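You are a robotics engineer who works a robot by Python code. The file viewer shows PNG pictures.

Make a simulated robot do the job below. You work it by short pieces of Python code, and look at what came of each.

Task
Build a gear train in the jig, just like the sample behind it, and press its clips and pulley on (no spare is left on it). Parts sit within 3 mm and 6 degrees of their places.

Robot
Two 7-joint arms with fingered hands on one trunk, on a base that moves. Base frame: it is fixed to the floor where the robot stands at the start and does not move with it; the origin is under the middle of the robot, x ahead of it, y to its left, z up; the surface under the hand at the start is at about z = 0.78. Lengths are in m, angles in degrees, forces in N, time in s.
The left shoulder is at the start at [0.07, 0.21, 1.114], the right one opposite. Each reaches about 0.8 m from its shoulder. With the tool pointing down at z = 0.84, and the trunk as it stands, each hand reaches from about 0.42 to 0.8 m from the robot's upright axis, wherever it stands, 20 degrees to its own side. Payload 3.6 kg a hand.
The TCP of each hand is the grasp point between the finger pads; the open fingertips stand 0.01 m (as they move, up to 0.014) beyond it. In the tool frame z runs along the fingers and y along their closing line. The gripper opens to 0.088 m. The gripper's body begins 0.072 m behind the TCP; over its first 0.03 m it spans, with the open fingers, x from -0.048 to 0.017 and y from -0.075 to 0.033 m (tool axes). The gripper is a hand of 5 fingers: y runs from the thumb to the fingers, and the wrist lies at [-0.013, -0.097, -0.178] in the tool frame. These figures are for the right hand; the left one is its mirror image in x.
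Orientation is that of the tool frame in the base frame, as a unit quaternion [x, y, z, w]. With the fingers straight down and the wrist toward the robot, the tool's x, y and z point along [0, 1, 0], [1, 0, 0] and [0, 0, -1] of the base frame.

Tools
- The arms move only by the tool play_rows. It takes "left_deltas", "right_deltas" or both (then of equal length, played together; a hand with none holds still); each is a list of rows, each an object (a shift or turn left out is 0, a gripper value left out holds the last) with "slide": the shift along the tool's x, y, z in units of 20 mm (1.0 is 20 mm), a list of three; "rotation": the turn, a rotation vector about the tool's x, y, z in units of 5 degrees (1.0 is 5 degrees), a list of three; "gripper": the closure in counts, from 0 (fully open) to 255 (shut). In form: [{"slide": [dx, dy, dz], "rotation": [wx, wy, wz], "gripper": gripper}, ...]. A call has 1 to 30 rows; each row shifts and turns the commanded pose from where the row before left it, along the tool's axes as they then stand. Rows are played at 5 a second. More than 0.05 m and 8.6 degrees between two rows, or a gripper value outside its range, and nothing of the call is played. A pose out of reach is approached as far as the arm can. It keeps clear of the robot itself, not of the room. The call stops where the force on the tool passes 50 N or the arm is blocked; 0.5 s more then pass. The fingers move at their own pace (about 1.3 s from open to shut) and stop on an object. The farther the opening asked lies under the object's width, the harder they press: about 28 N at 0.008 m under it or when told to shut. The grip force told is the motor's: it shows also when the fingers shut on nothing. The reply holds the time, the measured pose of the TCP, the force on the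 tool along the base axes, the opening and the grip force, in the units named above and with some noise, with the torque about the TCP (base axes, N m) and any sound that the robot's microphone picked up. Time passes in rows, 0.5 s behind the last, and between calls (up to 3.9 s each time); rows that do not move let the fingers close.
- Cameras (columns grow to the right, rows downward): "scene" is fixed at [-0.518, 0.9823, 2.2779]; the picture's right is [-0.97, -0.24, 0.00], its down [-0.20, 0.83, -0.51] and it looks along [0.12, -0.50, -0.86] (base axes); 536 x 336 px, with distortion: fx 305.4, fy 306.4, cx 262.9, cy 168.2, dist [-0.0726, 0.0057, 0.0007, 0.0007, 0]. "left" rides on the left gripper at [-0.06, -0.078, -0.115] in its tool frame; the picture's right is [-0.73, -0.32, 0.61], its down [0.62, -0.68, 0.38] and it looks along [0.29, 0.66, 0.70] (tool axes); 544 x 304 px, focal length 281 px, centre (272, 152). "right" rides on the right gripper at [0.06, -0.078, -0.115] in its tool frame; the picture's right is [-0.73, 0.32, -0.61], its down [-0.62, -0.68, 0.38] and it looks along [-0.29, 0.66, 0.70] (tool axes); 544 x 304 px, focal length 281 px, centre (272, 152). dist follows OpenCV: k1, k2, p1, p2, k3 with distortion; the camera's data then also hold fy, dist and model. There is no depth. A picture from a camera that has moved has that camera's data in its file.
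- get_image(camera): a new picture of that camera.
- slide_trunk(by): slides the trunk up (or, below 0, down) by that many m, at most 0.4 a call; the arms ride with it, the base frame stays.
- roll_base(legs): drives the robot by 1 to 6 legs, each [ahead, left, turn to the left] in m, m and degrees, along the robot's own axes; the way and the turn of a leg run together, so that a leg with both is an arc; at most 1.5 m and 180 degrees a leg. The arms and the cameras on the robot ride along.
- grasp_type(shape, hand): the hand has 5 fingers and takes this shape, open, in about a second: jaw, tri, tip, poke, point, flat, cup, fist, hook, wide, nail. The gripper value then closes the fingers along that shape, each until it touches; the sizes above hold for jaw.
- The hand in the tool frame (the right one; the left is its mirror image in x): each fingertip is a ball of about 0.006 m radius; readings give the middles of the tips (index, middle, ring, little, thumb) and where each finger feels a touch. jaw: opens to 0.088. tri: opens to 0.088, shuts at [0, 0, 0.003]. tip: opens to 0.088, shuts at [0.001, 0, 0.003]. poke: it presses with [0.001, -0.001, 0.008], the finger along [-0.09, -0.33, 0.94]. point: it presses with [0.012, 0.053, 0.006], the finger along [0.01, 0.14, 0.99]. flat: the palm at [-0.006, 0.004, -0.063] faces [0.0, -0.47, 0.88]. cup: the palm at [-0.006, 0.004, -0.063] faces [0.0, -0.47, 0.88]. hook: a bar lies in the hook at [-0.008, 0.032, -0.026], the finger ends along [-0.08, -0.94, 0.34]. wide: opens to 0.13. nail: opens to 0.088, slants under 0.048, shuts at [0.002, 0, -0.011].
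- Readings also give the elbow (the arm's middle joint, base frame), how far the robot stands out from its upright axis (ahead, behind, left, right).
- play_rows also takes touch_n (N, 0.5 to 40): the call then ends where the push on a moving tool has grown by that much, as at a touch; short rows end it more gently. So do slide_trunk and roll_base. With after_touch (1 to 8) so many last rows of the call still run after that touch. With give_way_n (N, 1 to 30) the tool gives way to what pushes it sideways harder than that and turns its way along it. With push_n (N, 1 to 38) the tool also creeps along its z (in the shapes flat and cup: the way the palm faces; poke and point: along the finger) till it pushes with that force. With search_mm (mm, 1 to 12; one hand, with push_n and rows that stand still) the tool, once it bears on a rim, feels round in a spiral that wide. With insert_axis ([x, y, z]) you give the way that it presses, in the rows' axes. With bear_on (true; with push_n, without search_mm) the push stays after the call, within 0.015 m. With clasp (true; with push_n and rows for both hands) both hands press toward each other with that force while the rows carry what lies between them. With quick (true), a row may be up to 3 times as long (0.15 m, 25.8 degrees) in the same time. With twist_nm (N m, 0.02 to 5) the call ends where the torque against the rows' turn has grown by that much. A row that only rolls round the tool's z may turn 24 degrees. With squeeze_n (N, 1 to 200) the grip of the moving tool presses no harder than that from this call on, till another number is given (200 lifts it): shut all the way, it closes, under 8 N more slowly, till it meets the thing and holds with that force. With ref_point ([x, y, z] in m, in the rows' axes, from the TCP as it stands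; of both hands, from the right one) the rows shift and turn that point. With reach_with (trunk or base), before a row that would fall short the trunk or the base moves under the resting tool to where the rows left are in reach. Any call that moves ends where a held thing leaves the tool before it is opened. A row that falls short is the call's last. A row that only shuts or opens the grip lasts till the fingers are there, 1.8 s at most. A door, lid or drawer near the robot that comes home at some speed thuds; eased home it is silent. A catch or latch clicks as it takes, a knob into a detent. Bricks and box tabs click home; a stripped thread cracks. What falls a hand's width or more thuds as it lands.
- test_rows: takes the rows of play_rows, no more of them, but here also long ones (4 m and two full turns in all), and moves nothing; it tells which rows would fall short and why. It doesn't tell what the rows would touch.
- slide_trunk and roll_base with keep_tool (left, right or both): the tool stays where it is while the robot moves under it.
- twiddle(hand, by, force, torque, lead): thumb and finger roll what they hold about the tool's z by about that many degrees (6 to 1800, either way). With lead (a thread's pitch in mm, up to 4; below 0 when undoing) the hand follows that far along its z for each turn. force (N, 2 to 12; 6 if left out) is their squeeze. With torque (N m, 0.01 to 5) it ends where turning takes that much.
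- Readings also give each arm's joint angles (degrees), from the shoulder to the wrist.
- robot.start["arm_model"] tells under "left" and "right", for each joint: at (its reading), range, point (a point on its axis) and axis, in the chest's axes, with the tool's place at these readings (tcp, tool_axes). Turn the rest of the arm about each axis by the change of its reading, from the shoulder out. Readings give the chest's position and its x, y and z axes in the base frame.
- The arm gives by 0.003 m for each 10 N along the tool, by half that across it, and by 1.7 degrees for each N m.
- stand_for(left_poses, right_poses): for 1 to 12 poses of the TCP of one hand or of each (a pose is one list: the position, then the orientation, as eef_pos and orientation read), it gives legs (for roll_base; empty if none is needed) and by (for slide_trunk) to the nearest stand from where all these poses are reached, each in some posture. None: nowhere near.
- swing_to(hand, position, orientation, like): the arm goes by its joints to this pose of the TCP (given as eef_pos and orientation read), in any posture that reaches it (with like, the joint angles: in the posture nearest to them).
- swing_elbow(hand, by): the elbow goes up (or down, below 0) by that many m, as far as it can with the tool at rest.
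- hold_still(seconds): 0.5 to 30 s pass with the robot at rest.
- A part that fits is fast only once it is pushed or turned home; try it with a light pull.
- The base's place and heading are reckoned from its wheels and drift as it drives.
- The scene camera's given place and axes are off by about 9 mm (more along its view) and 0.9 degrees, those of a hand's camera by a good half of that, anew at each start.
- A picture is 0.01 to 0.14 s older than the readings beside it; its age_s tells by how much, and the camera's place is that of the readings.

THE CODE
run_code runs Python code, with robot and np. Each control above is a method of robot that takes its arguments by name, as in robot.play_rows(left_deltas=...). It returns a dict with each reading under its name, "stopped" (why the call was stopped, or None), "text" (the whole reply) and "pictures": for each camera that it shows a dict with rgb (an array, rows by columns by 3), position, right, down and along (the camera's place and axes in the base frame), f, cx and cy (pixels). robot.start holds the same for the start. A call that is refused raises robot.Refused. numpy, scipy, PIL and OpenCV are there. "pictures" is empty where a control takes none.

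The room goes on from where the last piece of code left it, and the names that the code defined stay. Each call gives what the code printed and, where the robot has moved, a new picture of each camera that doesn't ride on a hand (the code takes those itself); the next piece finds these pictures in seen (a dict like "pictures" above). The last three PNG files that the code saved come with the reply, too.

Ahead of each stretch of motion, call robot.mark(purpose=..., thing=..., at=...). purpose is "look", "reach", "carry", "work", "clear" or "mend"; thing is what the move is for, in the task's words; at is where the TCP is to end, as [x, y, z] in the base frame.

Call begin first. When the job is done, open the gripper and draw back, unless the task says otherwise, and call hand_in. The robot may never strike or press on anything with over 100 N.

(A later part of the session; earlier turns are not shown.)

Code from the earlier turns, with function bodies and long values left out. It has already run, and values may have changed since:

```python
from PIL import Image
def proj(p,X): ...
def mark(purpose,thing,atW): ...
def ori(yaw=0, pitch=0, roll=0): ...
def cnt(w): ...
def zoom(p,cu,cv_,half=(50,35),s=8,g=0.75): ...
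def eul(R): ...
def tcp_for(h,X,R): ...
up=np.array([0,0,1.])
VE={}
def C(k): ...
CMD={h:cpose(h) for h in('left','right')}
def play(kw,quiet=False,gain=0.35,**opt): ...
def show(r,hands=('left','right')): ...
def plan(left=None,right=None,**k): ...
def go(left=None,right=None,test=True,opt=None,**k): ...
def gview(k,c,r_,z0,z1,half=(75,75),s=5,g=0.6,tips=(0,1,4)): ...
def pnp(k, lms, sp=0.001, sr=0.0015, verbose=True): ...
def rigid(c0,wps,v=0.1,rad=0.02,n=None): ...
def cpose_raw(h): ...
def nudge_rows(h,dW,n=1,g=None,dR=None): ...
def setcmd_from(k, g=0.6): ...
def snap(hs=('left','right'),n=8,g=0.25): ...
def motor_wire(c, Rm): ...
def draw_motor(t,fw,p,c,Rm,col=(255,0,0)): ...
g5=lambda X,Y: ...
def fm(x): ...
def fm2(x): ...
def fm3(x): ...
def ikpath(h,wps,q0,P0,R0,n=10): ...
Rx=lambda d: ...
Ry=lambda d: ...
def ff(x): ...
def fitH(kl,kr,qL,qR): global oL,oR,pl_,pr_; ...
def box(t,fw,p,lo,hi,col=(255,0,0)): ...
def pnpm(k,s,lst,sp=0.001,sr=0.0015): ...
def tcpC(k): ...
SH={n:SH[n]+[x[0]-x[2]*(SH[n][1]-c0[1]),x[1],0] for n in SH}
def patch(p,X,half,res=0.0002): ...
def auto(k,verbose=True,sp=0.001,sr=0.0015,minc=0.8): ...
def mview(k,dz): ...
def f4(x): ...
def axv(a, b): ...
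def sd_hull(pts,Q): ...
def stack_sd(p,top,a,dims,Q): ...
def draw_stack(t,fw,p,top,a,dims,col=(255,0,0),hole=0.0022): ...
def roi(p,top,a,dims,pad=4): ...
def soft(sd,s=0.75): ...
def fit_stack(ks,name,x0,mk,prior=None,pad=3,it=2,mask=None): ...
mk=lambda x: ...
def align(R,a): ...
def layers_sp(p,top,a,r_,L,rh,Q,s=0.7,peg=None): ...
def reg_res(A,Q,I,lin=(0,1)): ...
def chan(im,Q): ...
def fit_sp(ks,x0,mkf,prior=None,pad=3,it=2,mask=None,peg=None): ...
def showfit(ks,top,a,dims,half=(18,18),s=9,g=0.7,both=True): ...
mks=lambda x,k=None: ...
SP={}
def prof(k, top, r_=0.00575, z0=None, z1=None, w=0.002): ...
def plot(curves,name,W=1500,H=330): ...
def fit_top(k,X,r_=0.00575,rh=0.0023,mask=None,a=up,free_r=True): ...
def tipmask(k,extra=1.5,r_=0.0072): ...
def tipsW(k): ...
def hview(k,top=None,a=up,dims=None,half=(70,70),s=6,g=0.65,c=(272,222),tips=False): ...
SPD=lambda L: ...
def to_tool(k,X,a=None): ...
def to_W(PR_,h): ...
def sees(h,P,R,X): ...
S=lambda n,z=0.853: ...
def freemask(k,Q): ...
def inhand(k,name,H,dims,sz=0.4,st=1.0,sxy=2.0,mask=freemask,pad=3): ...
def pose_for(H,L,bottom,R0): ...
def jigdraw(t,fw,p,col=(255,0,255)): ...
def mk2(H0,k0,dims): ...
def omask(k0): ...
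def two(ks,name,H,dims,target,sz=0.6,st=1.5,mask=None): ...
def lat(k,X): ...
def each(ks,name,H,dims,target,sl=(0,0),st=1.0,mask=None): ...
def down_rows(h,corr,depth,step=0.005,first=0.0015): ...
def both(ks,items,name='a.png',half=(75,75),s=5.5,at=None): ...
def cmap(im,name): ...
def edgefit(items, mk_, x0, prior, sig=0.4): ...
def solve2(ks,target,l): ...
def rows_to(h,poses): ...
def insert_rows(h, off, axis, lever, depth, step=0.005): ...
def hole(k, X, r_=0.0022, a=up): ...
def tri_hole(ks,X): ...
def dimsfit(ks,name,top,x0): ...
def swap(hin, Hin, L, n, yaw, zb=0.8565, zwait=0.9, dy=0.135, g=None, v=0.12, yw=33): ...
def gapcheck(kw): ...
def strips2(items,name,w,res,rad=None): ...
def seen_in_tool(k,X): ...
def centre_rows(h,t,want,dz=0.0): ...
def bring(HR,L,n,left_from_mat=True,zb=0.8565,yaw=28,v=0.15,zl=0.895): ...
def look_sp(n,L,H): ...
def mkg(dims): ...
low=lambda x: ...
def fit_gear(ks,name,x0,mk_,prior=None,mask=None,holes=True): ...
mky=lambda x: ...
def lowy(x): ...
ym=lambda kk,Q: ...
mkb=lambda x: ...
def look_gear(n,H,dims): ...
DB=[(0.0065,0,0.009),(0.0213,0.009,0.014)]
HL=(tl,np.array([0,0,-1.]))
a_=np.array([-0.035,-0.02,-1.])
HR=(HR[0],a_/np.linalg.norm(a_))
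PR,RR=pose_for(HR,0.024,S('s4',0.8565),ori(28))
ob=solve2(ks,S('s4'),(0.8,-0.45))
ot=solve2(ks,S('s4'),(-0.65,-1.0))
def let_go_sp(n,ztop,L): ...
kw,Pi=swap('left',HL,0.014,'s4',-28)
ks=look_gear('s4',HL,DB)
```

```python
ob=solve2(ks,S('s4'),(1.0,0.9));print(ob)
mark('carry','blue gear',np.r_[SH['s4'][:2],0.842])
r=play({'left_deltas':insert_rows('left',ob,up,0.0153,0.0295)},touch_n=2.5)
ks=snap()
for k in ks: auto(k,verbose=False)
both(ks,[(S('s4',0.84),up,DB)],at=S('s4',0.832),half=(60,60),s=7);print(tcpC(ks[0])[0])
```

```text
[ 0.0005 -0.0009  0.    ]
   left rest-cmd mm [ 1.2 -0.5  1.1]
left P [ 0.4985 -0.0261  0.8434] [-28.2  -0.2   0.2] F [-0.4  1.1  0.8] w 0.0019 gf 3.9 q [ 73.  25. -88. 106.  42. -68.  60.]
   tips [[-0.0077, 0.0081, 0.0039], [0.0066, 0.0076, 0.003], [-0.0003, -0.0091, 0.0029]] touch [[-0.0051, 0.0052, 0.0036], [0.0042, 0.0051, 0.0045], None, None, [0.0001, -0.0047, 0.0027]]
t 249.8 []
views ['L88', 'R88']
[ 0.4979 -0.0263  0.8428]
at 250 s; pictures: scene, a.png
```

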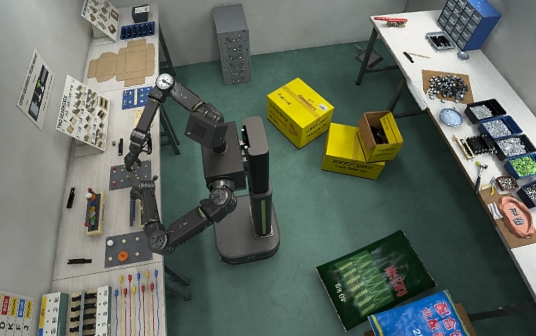

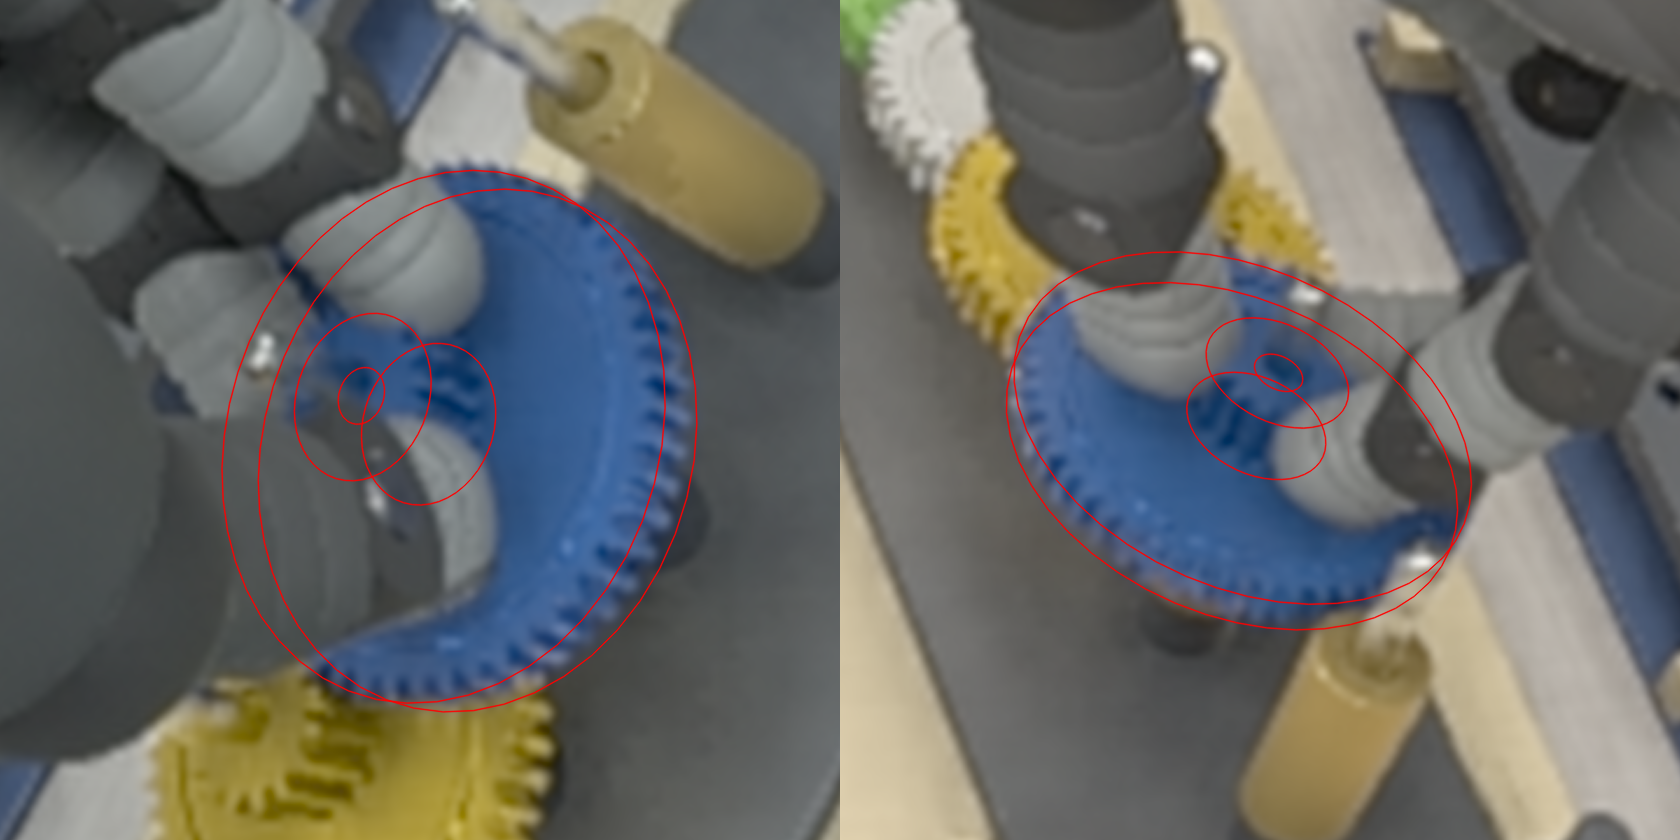

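```python
setcmd_from(ks[0]);setcmd_from(ks[1])
mark('clear','blue gear',CMD['left'][0]+[0,0,0.04])
r=play({'left_deltas':nudge_rows('left',[0,0,-0.001],1,cnt(0.018))},squeeze_n=4)
assert not r.get('left_touch') or not any(r['left_touch'])
k_=snap(('right',))[0];auto(k_,verbose=False);chk=zoom(C(k_),*proj(C(k_),S('s4',0.832)),(55,50),6,0.65);draw_stack(chk[0],chk[1],C(k_),S('s4',0.84),up,DB);Image.fromarray(chk[0]).save('c.png')
OT=np.array([0.6119,0.2582,0.8207]);SP['C']=np.array([0.5877,-0.1728,0.8245])
P0,R0=CMD['left'];RL=ori(-20);PLh=tcp_for('left',OT+[0,0,0.022],RL);RR=ori(20);PRh=tcp_for('right',SP['C']+[0,0,0.026],RR)
mark('reach','spacer and orange gear',PLh)
kw=plan(left=[(np.r_[P0[:2],0.888],R0),(np.array([0.55,0.12,0.895]),ori(-25)),(PLh+[-0.004,-0.012,0.025],RL),(PLh,RL)],right=[(PRh+[-0.01,0.001,0.028],RR),(PRh,RR)],v=0.16,rad=0.015,gl=cnt(0.018),gr=cnt(0.018),gat=0.5)
print(robot.test_rows(**kw)['text'][:25]);r=play(kw)
ks=snap()
for k in ks: auto(k)
OT3,us=tri_hole([ks[0],'L42','L2'],OT)
tC,rr=fit_top(ks[1],SP['C'],mask=tipmask(ks[1]));print(tC)
Image.fromarray(np.hstack([hview(ks[0],half=(60,60),s=7,c=(310,222)),hview(ks[1],tC,up,SPD(0.032),half=(60,60),s=7,c=(240,222))])).save('a.png')
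```

```text
L88 marks-cmd [ 0.2 -0.5  0.1]
R88 marks-cmd [0.1 0.4 1.1]
   left rest-cmd mm [ 0.4 -1.1 -0.8]
left P [ 0.4982 -0.0272  0.8409] [-28.2  -0.1   0.1] F [ 0.2  0.  -0.2] w 0.0193 gf 0.1 q [ 73.  25. -88. 106.  42. -68.  60.]
t 251.6 []
views ['R89']
every row is in reach
lef
   left rest-cmd mm [-0.4  1.2  2. ]   right rest-cmd mm [ 0.8  1.  -0. ]
left P [0.6115 0.2594 0.8474] [-19.8   0.3  -0. ] F [ 1.8 -0.4  0.1] w 0.019 gf 0.1 q [ 74.  54. -83.  88.  68. -48.  20.]
right P [ 0.5874 -0.1723  0.8532] [20.1 -0.2  0.1] F [ 0.   0.1 -0.5] w 0.0178 gf 0.0 q [ 102.   43. -122.   97. -115.   36. -130.]
t 255.9 []
views ['L90', 'R90']
L90 fix [-0.5  1.4  0.1  1.5  0.1 -0.4] {'mLfr': (0.96, 0.4), 'mLfl': (0.96, 0.5)}
R90 fix [-0.3  0.6  0.6  0.6  0.5  0.5] {'jfr': (0.96, 0.2), 'mRfl': (0.95, 0.2), 'b3': (0.99, 0.2), 'b4': (0.99, 0.1), 'b5': (0.99, 0.1), 'bR': (0.88, 0.3)}
['L90', 'L42', 'L2'] [0.6079 0.257  0.827 ] px [ 0.42 -0.03 -0.33  0.2  -0.21 -0.23]
[ 0.5879 -0.173   0.8245]
at 256 s; pictures: scene, c.png, a.png
```

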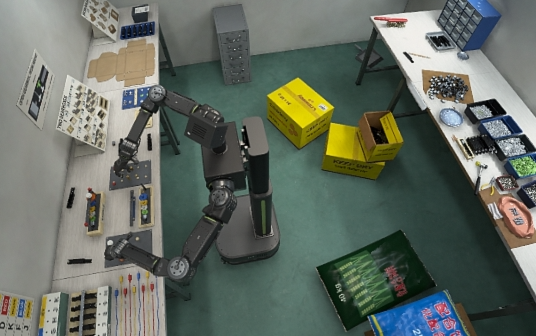

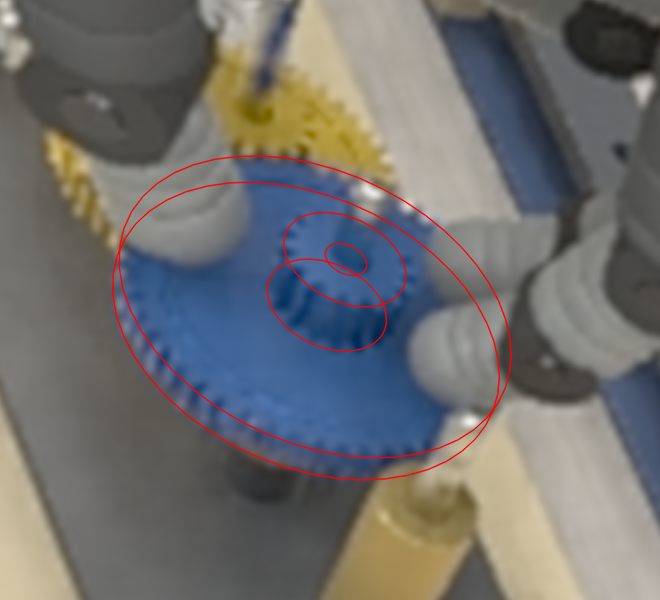

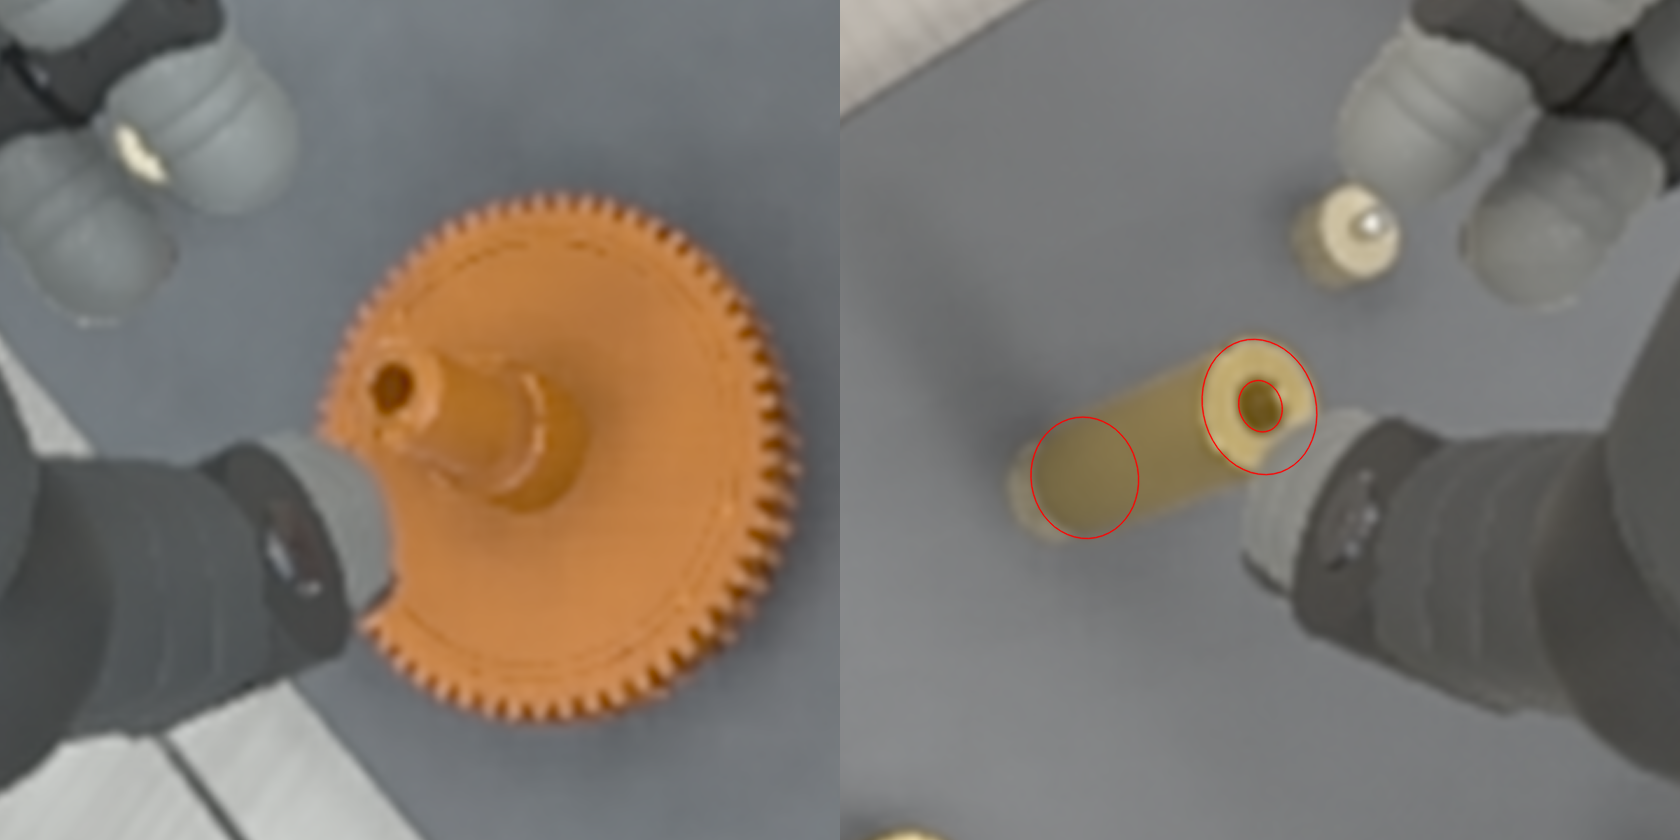

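```python
k=ks[0]
mko=lambda x:(x[:3]/1000,up,[(0.0042,0,0.012),(x[3]/1000,x[4]/1000,x[5]/1000)])
xo=fit_gear([k,'L42','L2'],'orange',[611.5,257.8,821,24,23.5,28.5],mko,lambda x:[(x[2]-x[5]-792.5)/0.2,(x[5]-x[4]-4.7)/0.3],mask=lambda kk,Q:((Q[:,0]>307)|(Q[:,1]<220)) if kk==k else np.ones(len(Q),bool));print(np.round(xo,2))
OT=xo[:3]/1000
DO=[(0.0042,0,xo[4]/1000-0.0093),(0.0063,xo[4]/1000-0.0093,xo[4]/1000),(xo[3]/1000,xo[4]/1000,xo[5]/1000)]
Image.fromarray(showfit([k,'L42'],OT,up,DO,(52,46),6)).save('a.png')
```

```text
[611.86 258.22 820.75  24.04  23.71  28.15]
at 256 s; pictures: a.png
```

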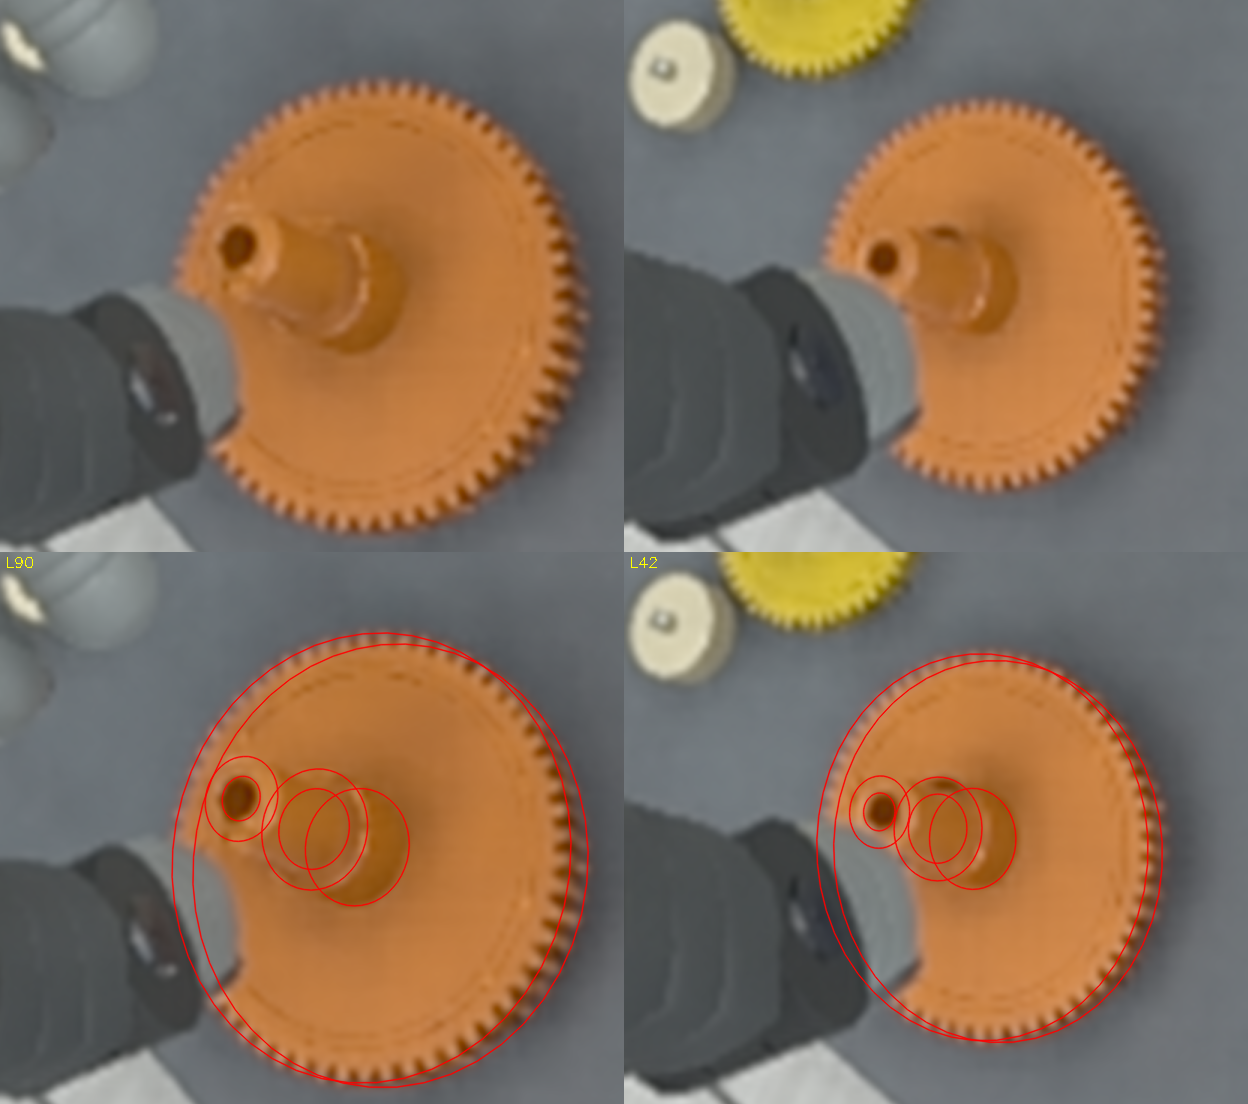

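```python
setcmd_from(ks[0],0.7);setcmd_from(ks[1],0.8)
SP['C']=tC.copy();CT=OT-up*DO[1][1];print(CT)
PL=CT-RL@[0,0.0006,0.002];PR=tcp_for('right',SP['C']-[0,0,0.006],RR)+RR@[0,0.0003,0]
mark('reach','spacer and orange gear',PL)
r=go(left=[(PL,RL)],right=[(PR,RR)],v=0.05)
ks=snap()
for k in ks: auto(k)
Image.fromarray(np.hstack([hview(ks[0],OT,up,DO),hview(ks[1],SP['C'],up,SPD(0.032))])).save('a.png')
tl=seen_in_tool(ks[0],OT);tr=seen_in_tool(ks[1],SP['C'])
```

```text
L90 marks-cmd [-0.6  1.7  0.5]
R90 marks-cmd [-0.2  0.8  0.6]
[0.6119 0.2582 0.8063]
   left rest-cmd mm [-0.8  0.3  0.3]   right rest-cmd mm [ 0.6 -0.1  0.5]
left P [0.6105 0.2588 0.8086] [-19.8   0.3   0. ] F [-0.1  0.3  0.5] w 0.019 gf 0.0 q [ 70.  52. -85.  85.  66. -43.  21.]
right P [ 0.5877 -0.1734  0.8217] [20.2 -0.1  0.1] F [-0.7 -0.4 -0.3] w 0.0178 gf 0.0 q [  97.   42. -122.   95. -120.   34. -127.]
t 257.6 []
views ['L91', 'R91']
L91 fix [-0.2  0.  -0.3  0.1  0.2 -0. ] {'mLfr': (0.97, 0.0)}
R91 fix [-0.4 -0.4 -0.1  0.2  0.6 -0.1] {'jfr': (0.96, 0.1), 'mRfl': (0.98, 0.2), 'b5': (0.99, 0.1), 'bR': (0.91, 0.2)}
L91 bore in tool [ -0.01   1.35 -12.58] W [0.6119 0.2581 0.8207]
R91 bore in tool [ 0.53  1.39 -3.18] W [ 0.588  -0.1728  0.8245]
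at 258 s; pictures: scene, a.png
```

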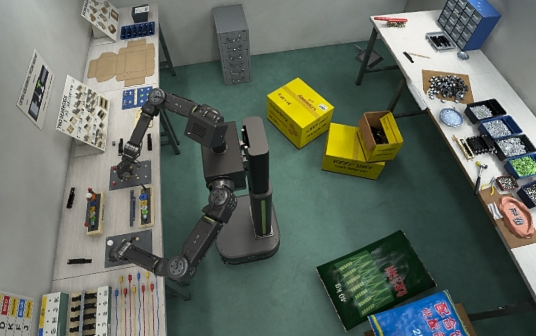

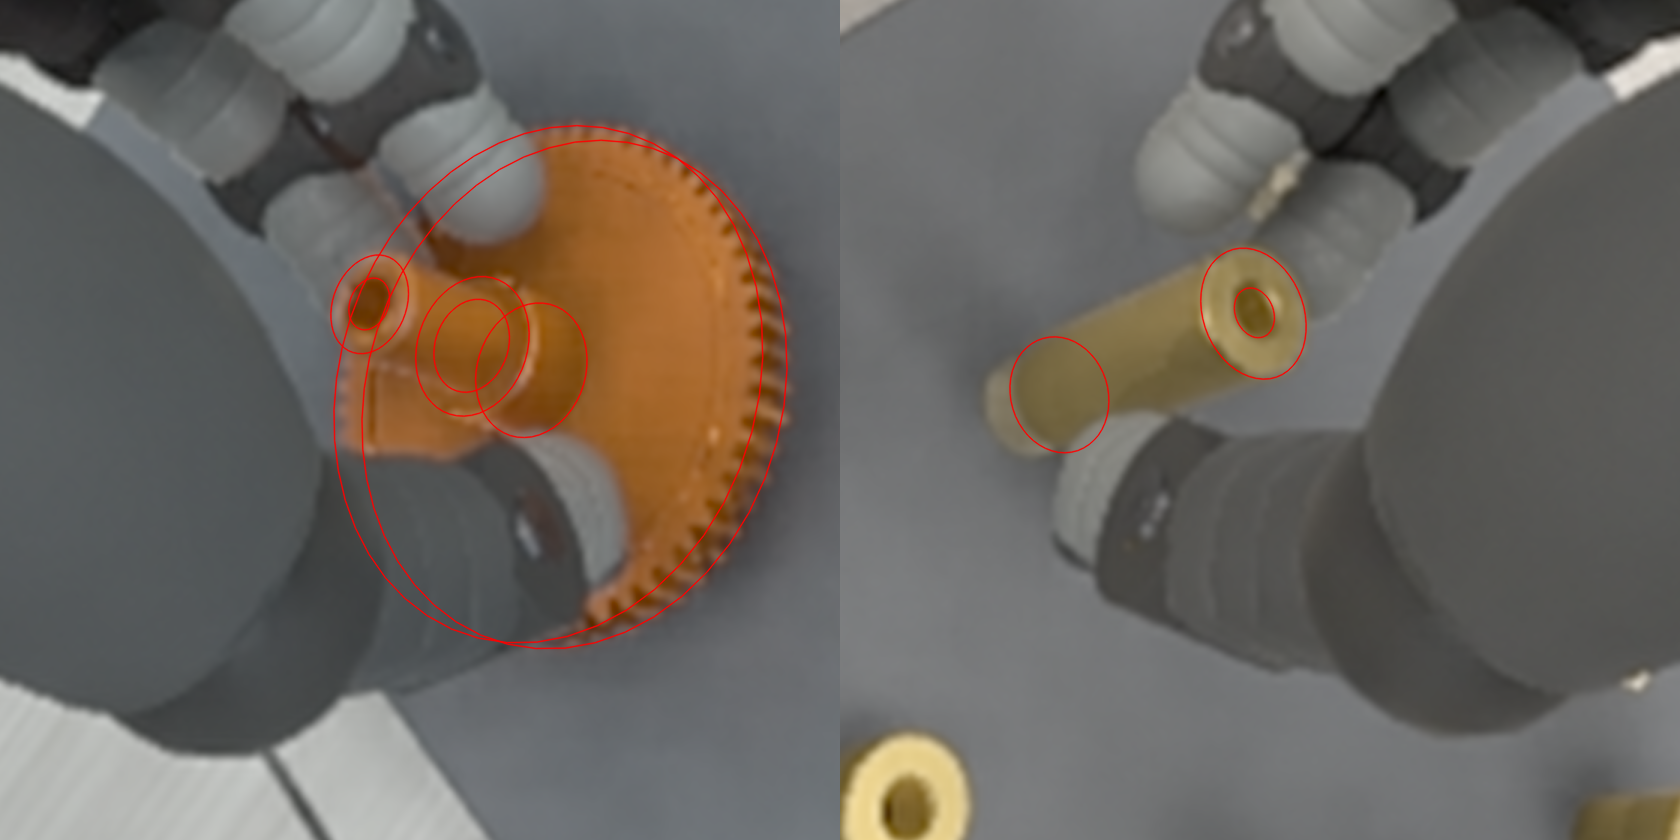

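```python
setcmd_from(ks[0]);setcmd_from(ks[1])
rl=[{'slide':[0,0.0004/0.02,0.0007/0.02]},{'slide':[0,0,0.0007/0.02]},{},{'gripper':255}];rr_=[{'slide':[(tr[0]-0.0001)/0.02,(tr[1]-0.0003)/0.02,0]},{},{},{'gripper':255}]
r=play({'left_deltas':rl,'right_deltas':rr_},squeeze_n=4)
ks=snap()
for k in ks: auto(k,verbose=False)
tl=seen_in_tool(ks[0],OT);tr=seen_in_tool(ks[1],SP['C'])
HL=(tl,np.array([0,0,-1.]));HR=(tr,np.array([0,0,-1.]))
assert all(r['left_touch'][i] for i in(0,1,4)) and all(r['right_touch'][i] for i in(0,1,4))
mark('carry','spacer and orange gear',CMD['left'][0]+[0,0,0.02])
r=go(left=[(CMD['left'][0]+[0,0,0.02],CMD['left'][1])],right=[(CMD['right'][0]+[0,0,0.022],CMD['right'][1])],v=0.04)
ks=snap()
for k in ks: auto(k,verbose=False)
Image.fromarray(np.hstack([hview(ks[0],*to_W(tcpC(ks[0]),HL),DO,half=(55,55),s=7.5,c=(285,215)),hview(ks[1],*to_W(tcpC(ks[1]),HR),SPD(0.032),half=(55,55),s=7.5,c=(259,215))])).save('a.png')
```

```text
L91 marks-cmd [-0.4  0.1 -0.3]
R91 marks-cmd [-0.4 -0.4 -0. ]
   left rest-cmd mm [ 0.9  0.2 -0.2]   right rest-cmd mm [-0.1 -1.1 -0.8]
left P [0.6121 0.2587 0.8067] [-19.9  -0.2   0.1] F [-0.1  0.4  1.1] w 0.0048 gf 3.4 q [ 70.  52. -85.  84.  67. -43.  20.]
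   tips [[-0.0062, 0.0093, 0.0026], [0.007, 0.0072, 0.0045], [0.0, -0.0103, 0.0031]] touch [[-0.0061, 0.0054, 0.003], [0.0052, 0.0053, 0.0047], None, None, [-0.0005, -0.0066, 0.0026]]
right P [ 0.5878 -0.1739  0.8205] [20.2 -0.1  0.1] F [ 0.4 -0.2 -0.4] w 0.0052 gf 2.8 q [  97.   42. -122.   94. -120.   34. -127.]
   tips [[0.0072, 0.0092, 0.0032], [-0.0063, 0.0074, 0.0028], [-0.0004, -0.0098, 0.0029]] touch [[0.0053, 0.0066, 0.003], [-0.0037, 0.0057, 0.0039], None, None, [0.0012, -0.0035, 0.0031]]
t 259.4 []
views ['L92', 'R92']
L92 bore in tool [ -0.62   0.86 -13.58] W [0.6125 0.2576 0.8207]
R92 bore in tool [-1.26 -0.55 -3.49] W [ 0.588  -0.1743  0.8245]
   left rest-cmd mm [-1.3 -0.9 -0.1]   right rest-cmd mm [-0.6 -0.1 -0.6]
left P [0.6102 0.2576 0.8267] [-19.8  -0.1   0.1] F [ 0.4 -0.4  0.2] w 0.0047 gf 3.7 q [ 72.  53. -84.  86.  67. -45.  20.]
   tips [[-0.0062, 0.0093, 0.0026], [0.007, 0.0072, 0.0045], [-0.0011, -0.0093, 0.0031]] touch [[-0.0045, 0.0061, 0.0026], [0.0043, 0.0048, 0.0037], None, None, [-0.0016, -0.0063, 0.002]]
right P [ 0.5873 -0.1733  0.8424] [20.1 -0.2  0. ] F [ 0.2 -0.4 -0.8] w 0.0045 gf 2.9 q [ 100.   43. -122.   96. -116.   35. -129.]
   tips [[0.008, 0.0092, 0.0036], [-0.0063, 0.0074, 0.0028], [-0.0004, -0.0098, 0.0029]] touch [[0.0052, 0.0048, 0.0032], [-0.0031, 0.0048, 0.0027], None, None, [0.0015, -0.0049, 0.0031]]
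t 260.9 []
views ['L93', 'R93']
at 261 s; pictures: scene, a.png
```

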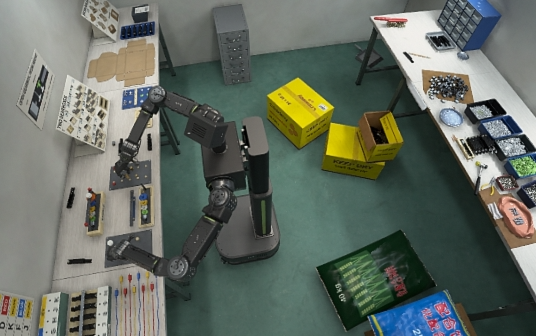

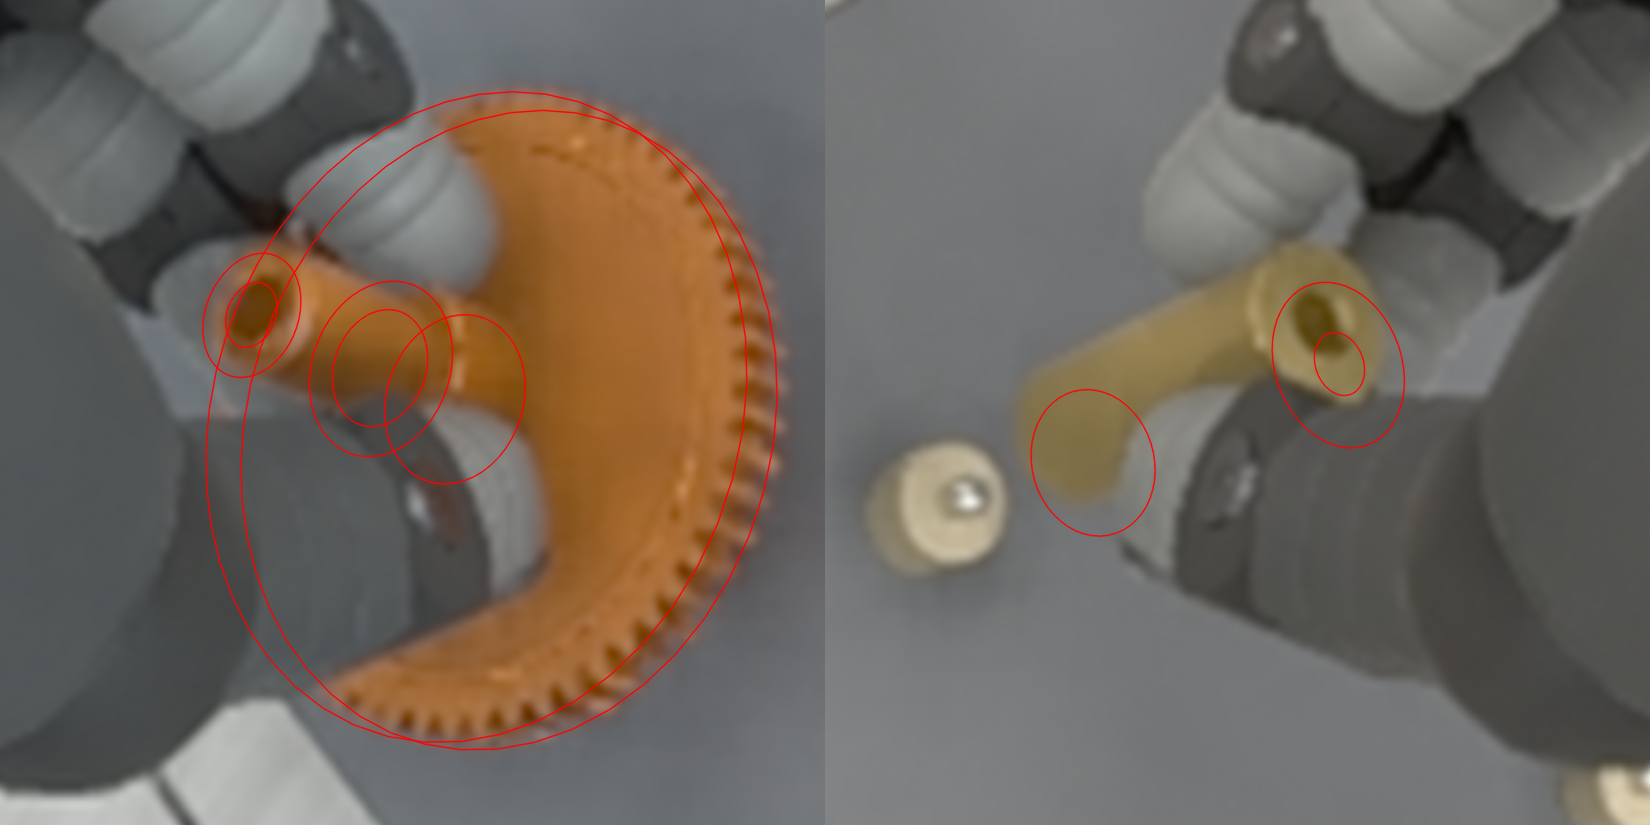

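```python
setcmd_from(ks[0],0.4);setcmd_from(ks[1])
def hole_at(k,xy,half,s,c,zt):
    u=(np.array(xy)+.5)/s-half+np.array(c);P,R=tcpC(k);p=C(k);d=R.T@(p['along']+p['right']*(u[0]-p['cx'])/p['f']+p['down']*(u[1]-p['cy'])/p['f']);o=R.T@(p['position']-P);return o+d*(zt-o[2])/d[2]
HR=(hole_at(ks[1],(1320-825,322),55,7.5,(259,215),-0.0035),np.array([0,0,-1.]));HL=(hole_at(ks[0],(256,308),55,7.5,(285,215),-0.0133),np.array([0,0,-1.]));print(HR,HL)
PL,RL=pose_for(HL,DO[-1][2],S('s5',0.8565),ori(-28));P0,R0=CMD['left'];P1,R1=CMD['right']
mark('carry','orange gear',PL)
kw=plan(left=[(np.array([0.59,0.22,0.888]),ori(-22)),(np.array([0.53,0.03,0.892]),ori(-27)),(PL+[0.002,0.008,0.016],RL),(PL,RL)],right=[(np.array([0.565,-0.18,0.89]),ori(25)),(np.array([0.51,-0.19,0.9]),ori(33))],v=0.15,rad=0.02)
print(gapcheck(kw),robot.test_rows(**kw)['text'][:25]);r=play(kw)
ks=look_gear('s5',HL,DO)
```

```text
L93 marks-cmd [-0.5 -0.5 -0.2]
R93 marks-cmd [0.1 0.6 0.2]
(array([ 0.0013,  0.0012, -0.0035]), array([ 0.,  0., -1.])) (array([-0.001 ,  0.0012, -0.0133]), array([ 0.,  0., -1.]))
[429, 425, 417, 407, 392, 369, 343, 318, 293, 268, 243, 218, 193, 169, 150, 140, 136, 135] every row is in reach
lef
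   left rest-cmd mm [ 0.2  0.6 -0.5]   right rest-cmd mm [ 1.3 -0.2 -0.7]
left P [ 0.4982 -0.0541  0.8709] [-27.9  -0.2  -0.1] F [-0.2 -0.1  1.1] w 0.0042 gf 4.0 q [ 80.  20. -91. 104.  47. -69.  64.]
   tips [[-0.0062, 0.0093, 0.0026], [0.007, 0.0072, 0.0045], [-0.0002, -0.0103, 0.0031]] touch [[-0.0051, 0.0061, 0.003], [0.0044, 0.0047, 0.0042], None, None, [-0.0014, -0.0048, 0.0028]]
right P [ 0.5113 -0.1902  0.8993] [33.   0.   0.1] F [-0.  -0.3 -0.3] w 0.0036 gf 3.4 q [ 112.   58. -125.  115. -106.   37. -148.]
   tips [[0.008, 0.0092, 0.0036], [-0.0065, 0.0083, 0.0041], [-0.001, -0.0096, 0.0029]] touch [[0.0046, 0.0053, 0.0027], [-0.0039, 0.0054, 0.004], None, None, [0.0012, -0.0037, 0.003]]
t 266.0 []
views ['L94', 'R94']
middle columns [401, 1203] mm/px 0.06999999999999999
model top [0.0003 0.     0.8841]
at 266 s; pictures: scene, a.png, b.png
```

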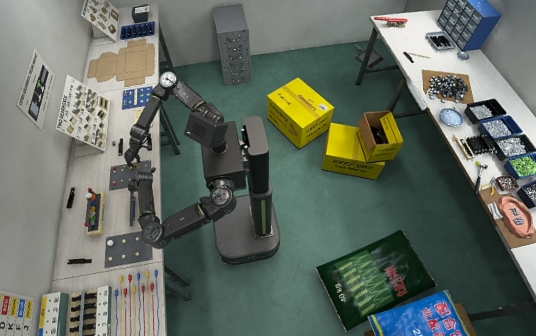

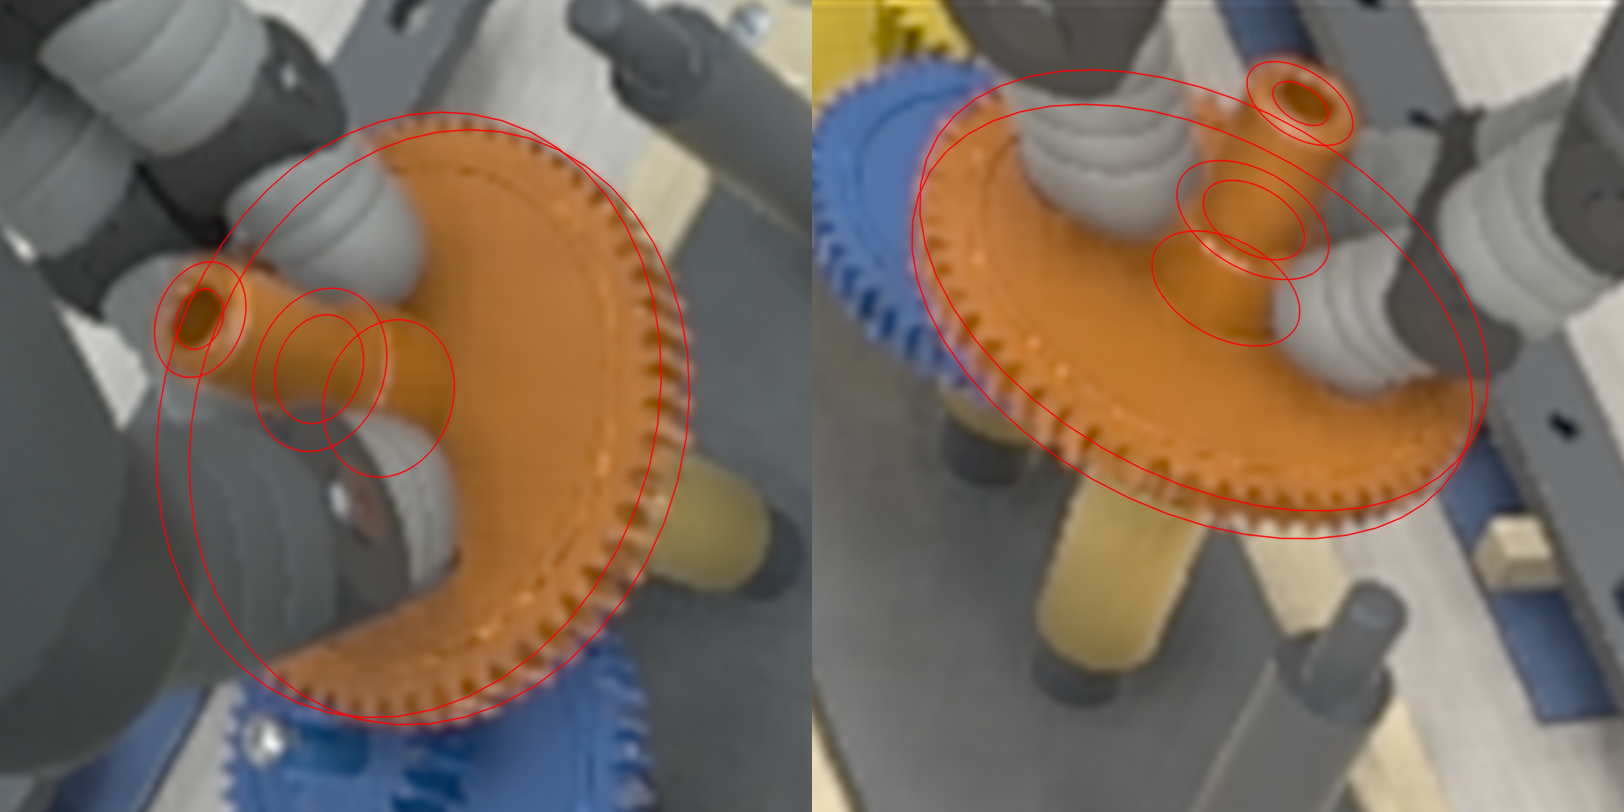

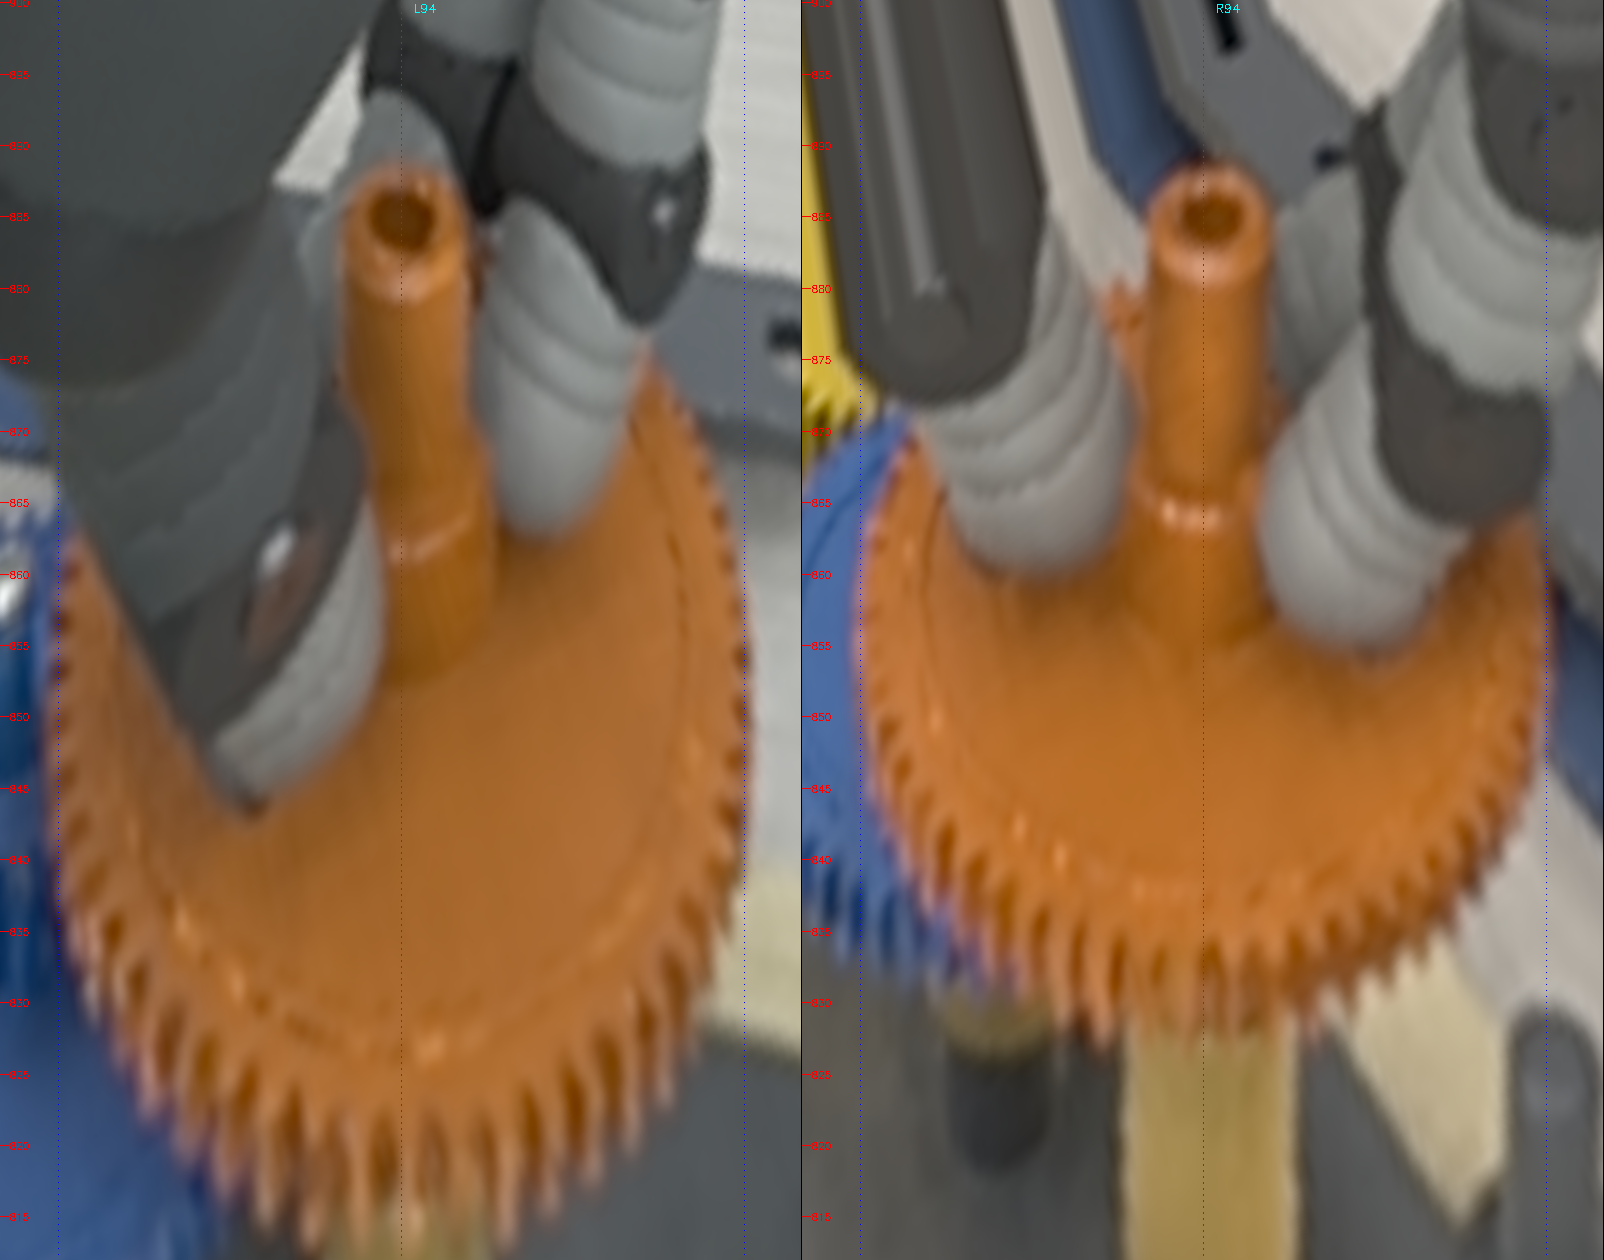

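```python
ob=solve2(ks,S('s5'),(-0.25,-0.4));ot=solve2(ks,S('s5'),(-0.25,0.0));print(ob,ot)
mark('carry','orange gear',np.r_[SH['s5'][:2],0.85])
r=play({'left_deltas':insert_rows('left',ob,ot-ob+up*0.028,0.0148,0.0215)},touch_n=2.5)
ks=snap()
for k in ks: auto(k,verbose=False)
both(ks,[(S('s5',0.8622),up,DO)],at=S('s5',0.843),half=(60,60),s=7);print(tcpC(ks[0])[0])
```

```text
[-0.0004  0.0002  0.    ] [0.0002 0.0003 0.    ]

left P [ 0.4994 -0.0555  0.8677] [-27.9   0.7   0.7] F [-0.6 -0.3  0.2] w 0.0038 gf 4.3 q [ 79.  20. -91. 104.  45. -69.  64.]
   tips [[-0.0087, 0.0086, 0.0038], [0.007, 0.0072, 0.0045], [-0.0002, -0.0103, 0.0031]] touch [[-0.0057, 0.0061, 0.0032], [0.004, 0.0041, 0.0045], None, None, [-0.0011, -0.0068, 0.0033]]
t 267.6 ["stopped in row 6 (left hand): the force on the tool changed by as much as was asked; the commanded pose now lies on the row's line, as far along as the tool got"]
views ['L95', 'R95']
[ 0.4987 -0.0554  0.8673]
at 268 s; pictures: scene, a.png
```

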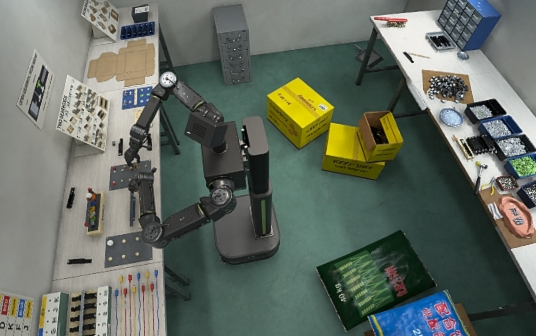

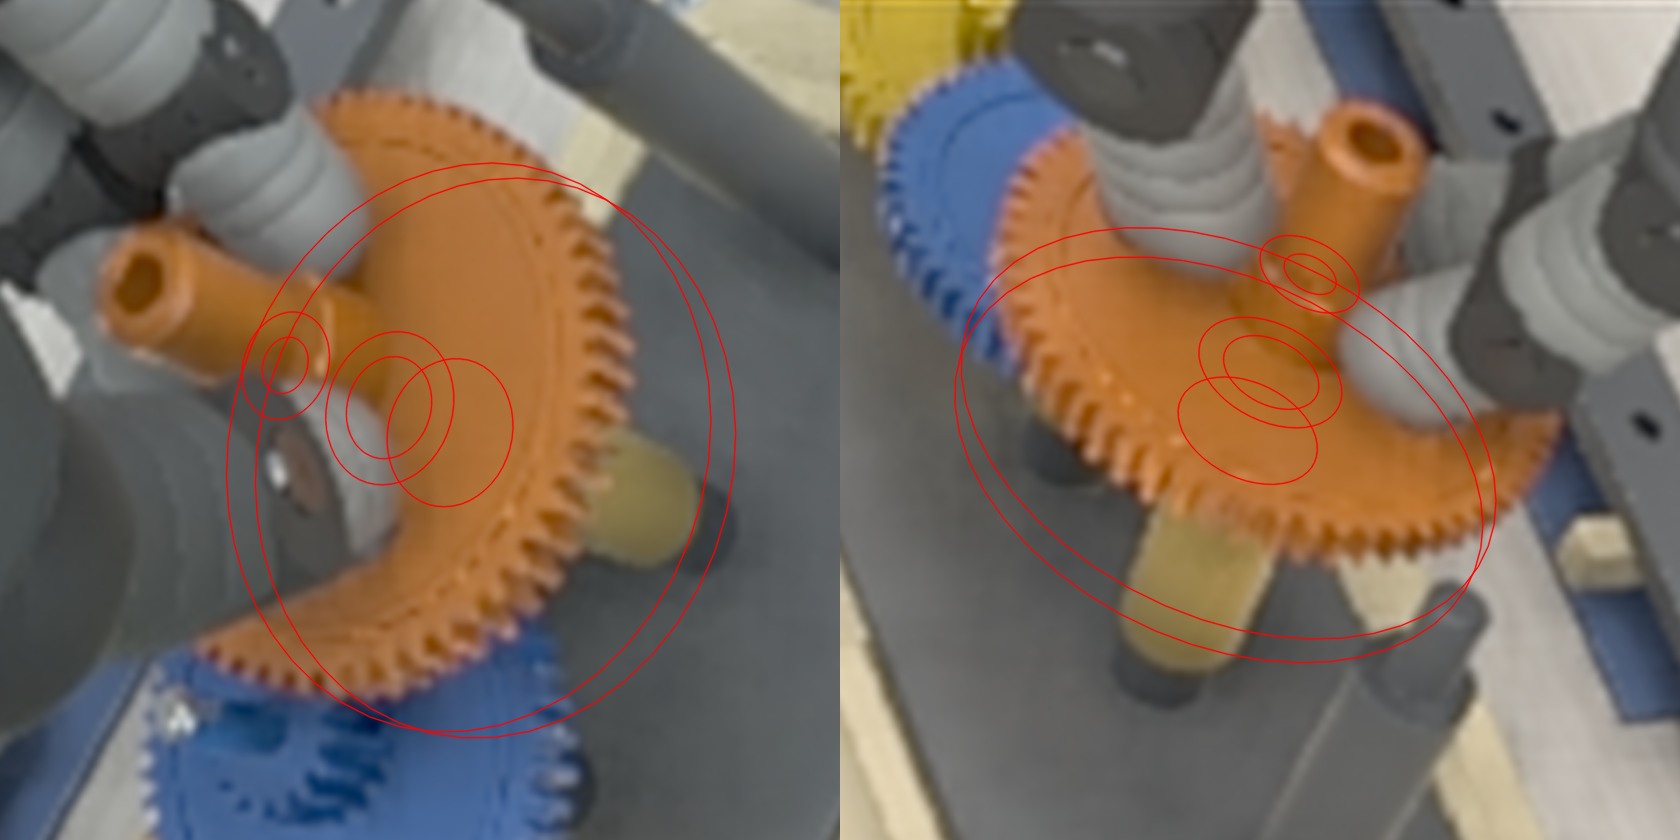

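```python
strips2([(k,SH['s5'],0.79,0.892) for k in ks],'b.png',0.028,0.00007,[0.024,0.00575]);print(VE[ks[0]]*1000,VE[ks[1]]*1000)
strips2([(k,SH['s5'],0.79,0.86) for k in ['L88','R88','R89','R87']],'a.png',0.009,0.00007,[0.00575])
```

```text
middle columns [400, 1201] mm/px 0.06999999999999999
[-0.4221 -0.0772 -0.3113 -0.0656  0.1224  0.9244] [-0.0282 -0.1487  0.4797  0.0204 -0.1628  0.1979]
middle columns [129, 387, 645, 903] mm/px 0.06999999999999999
at 268 s; pictures: b.png, a.png
```

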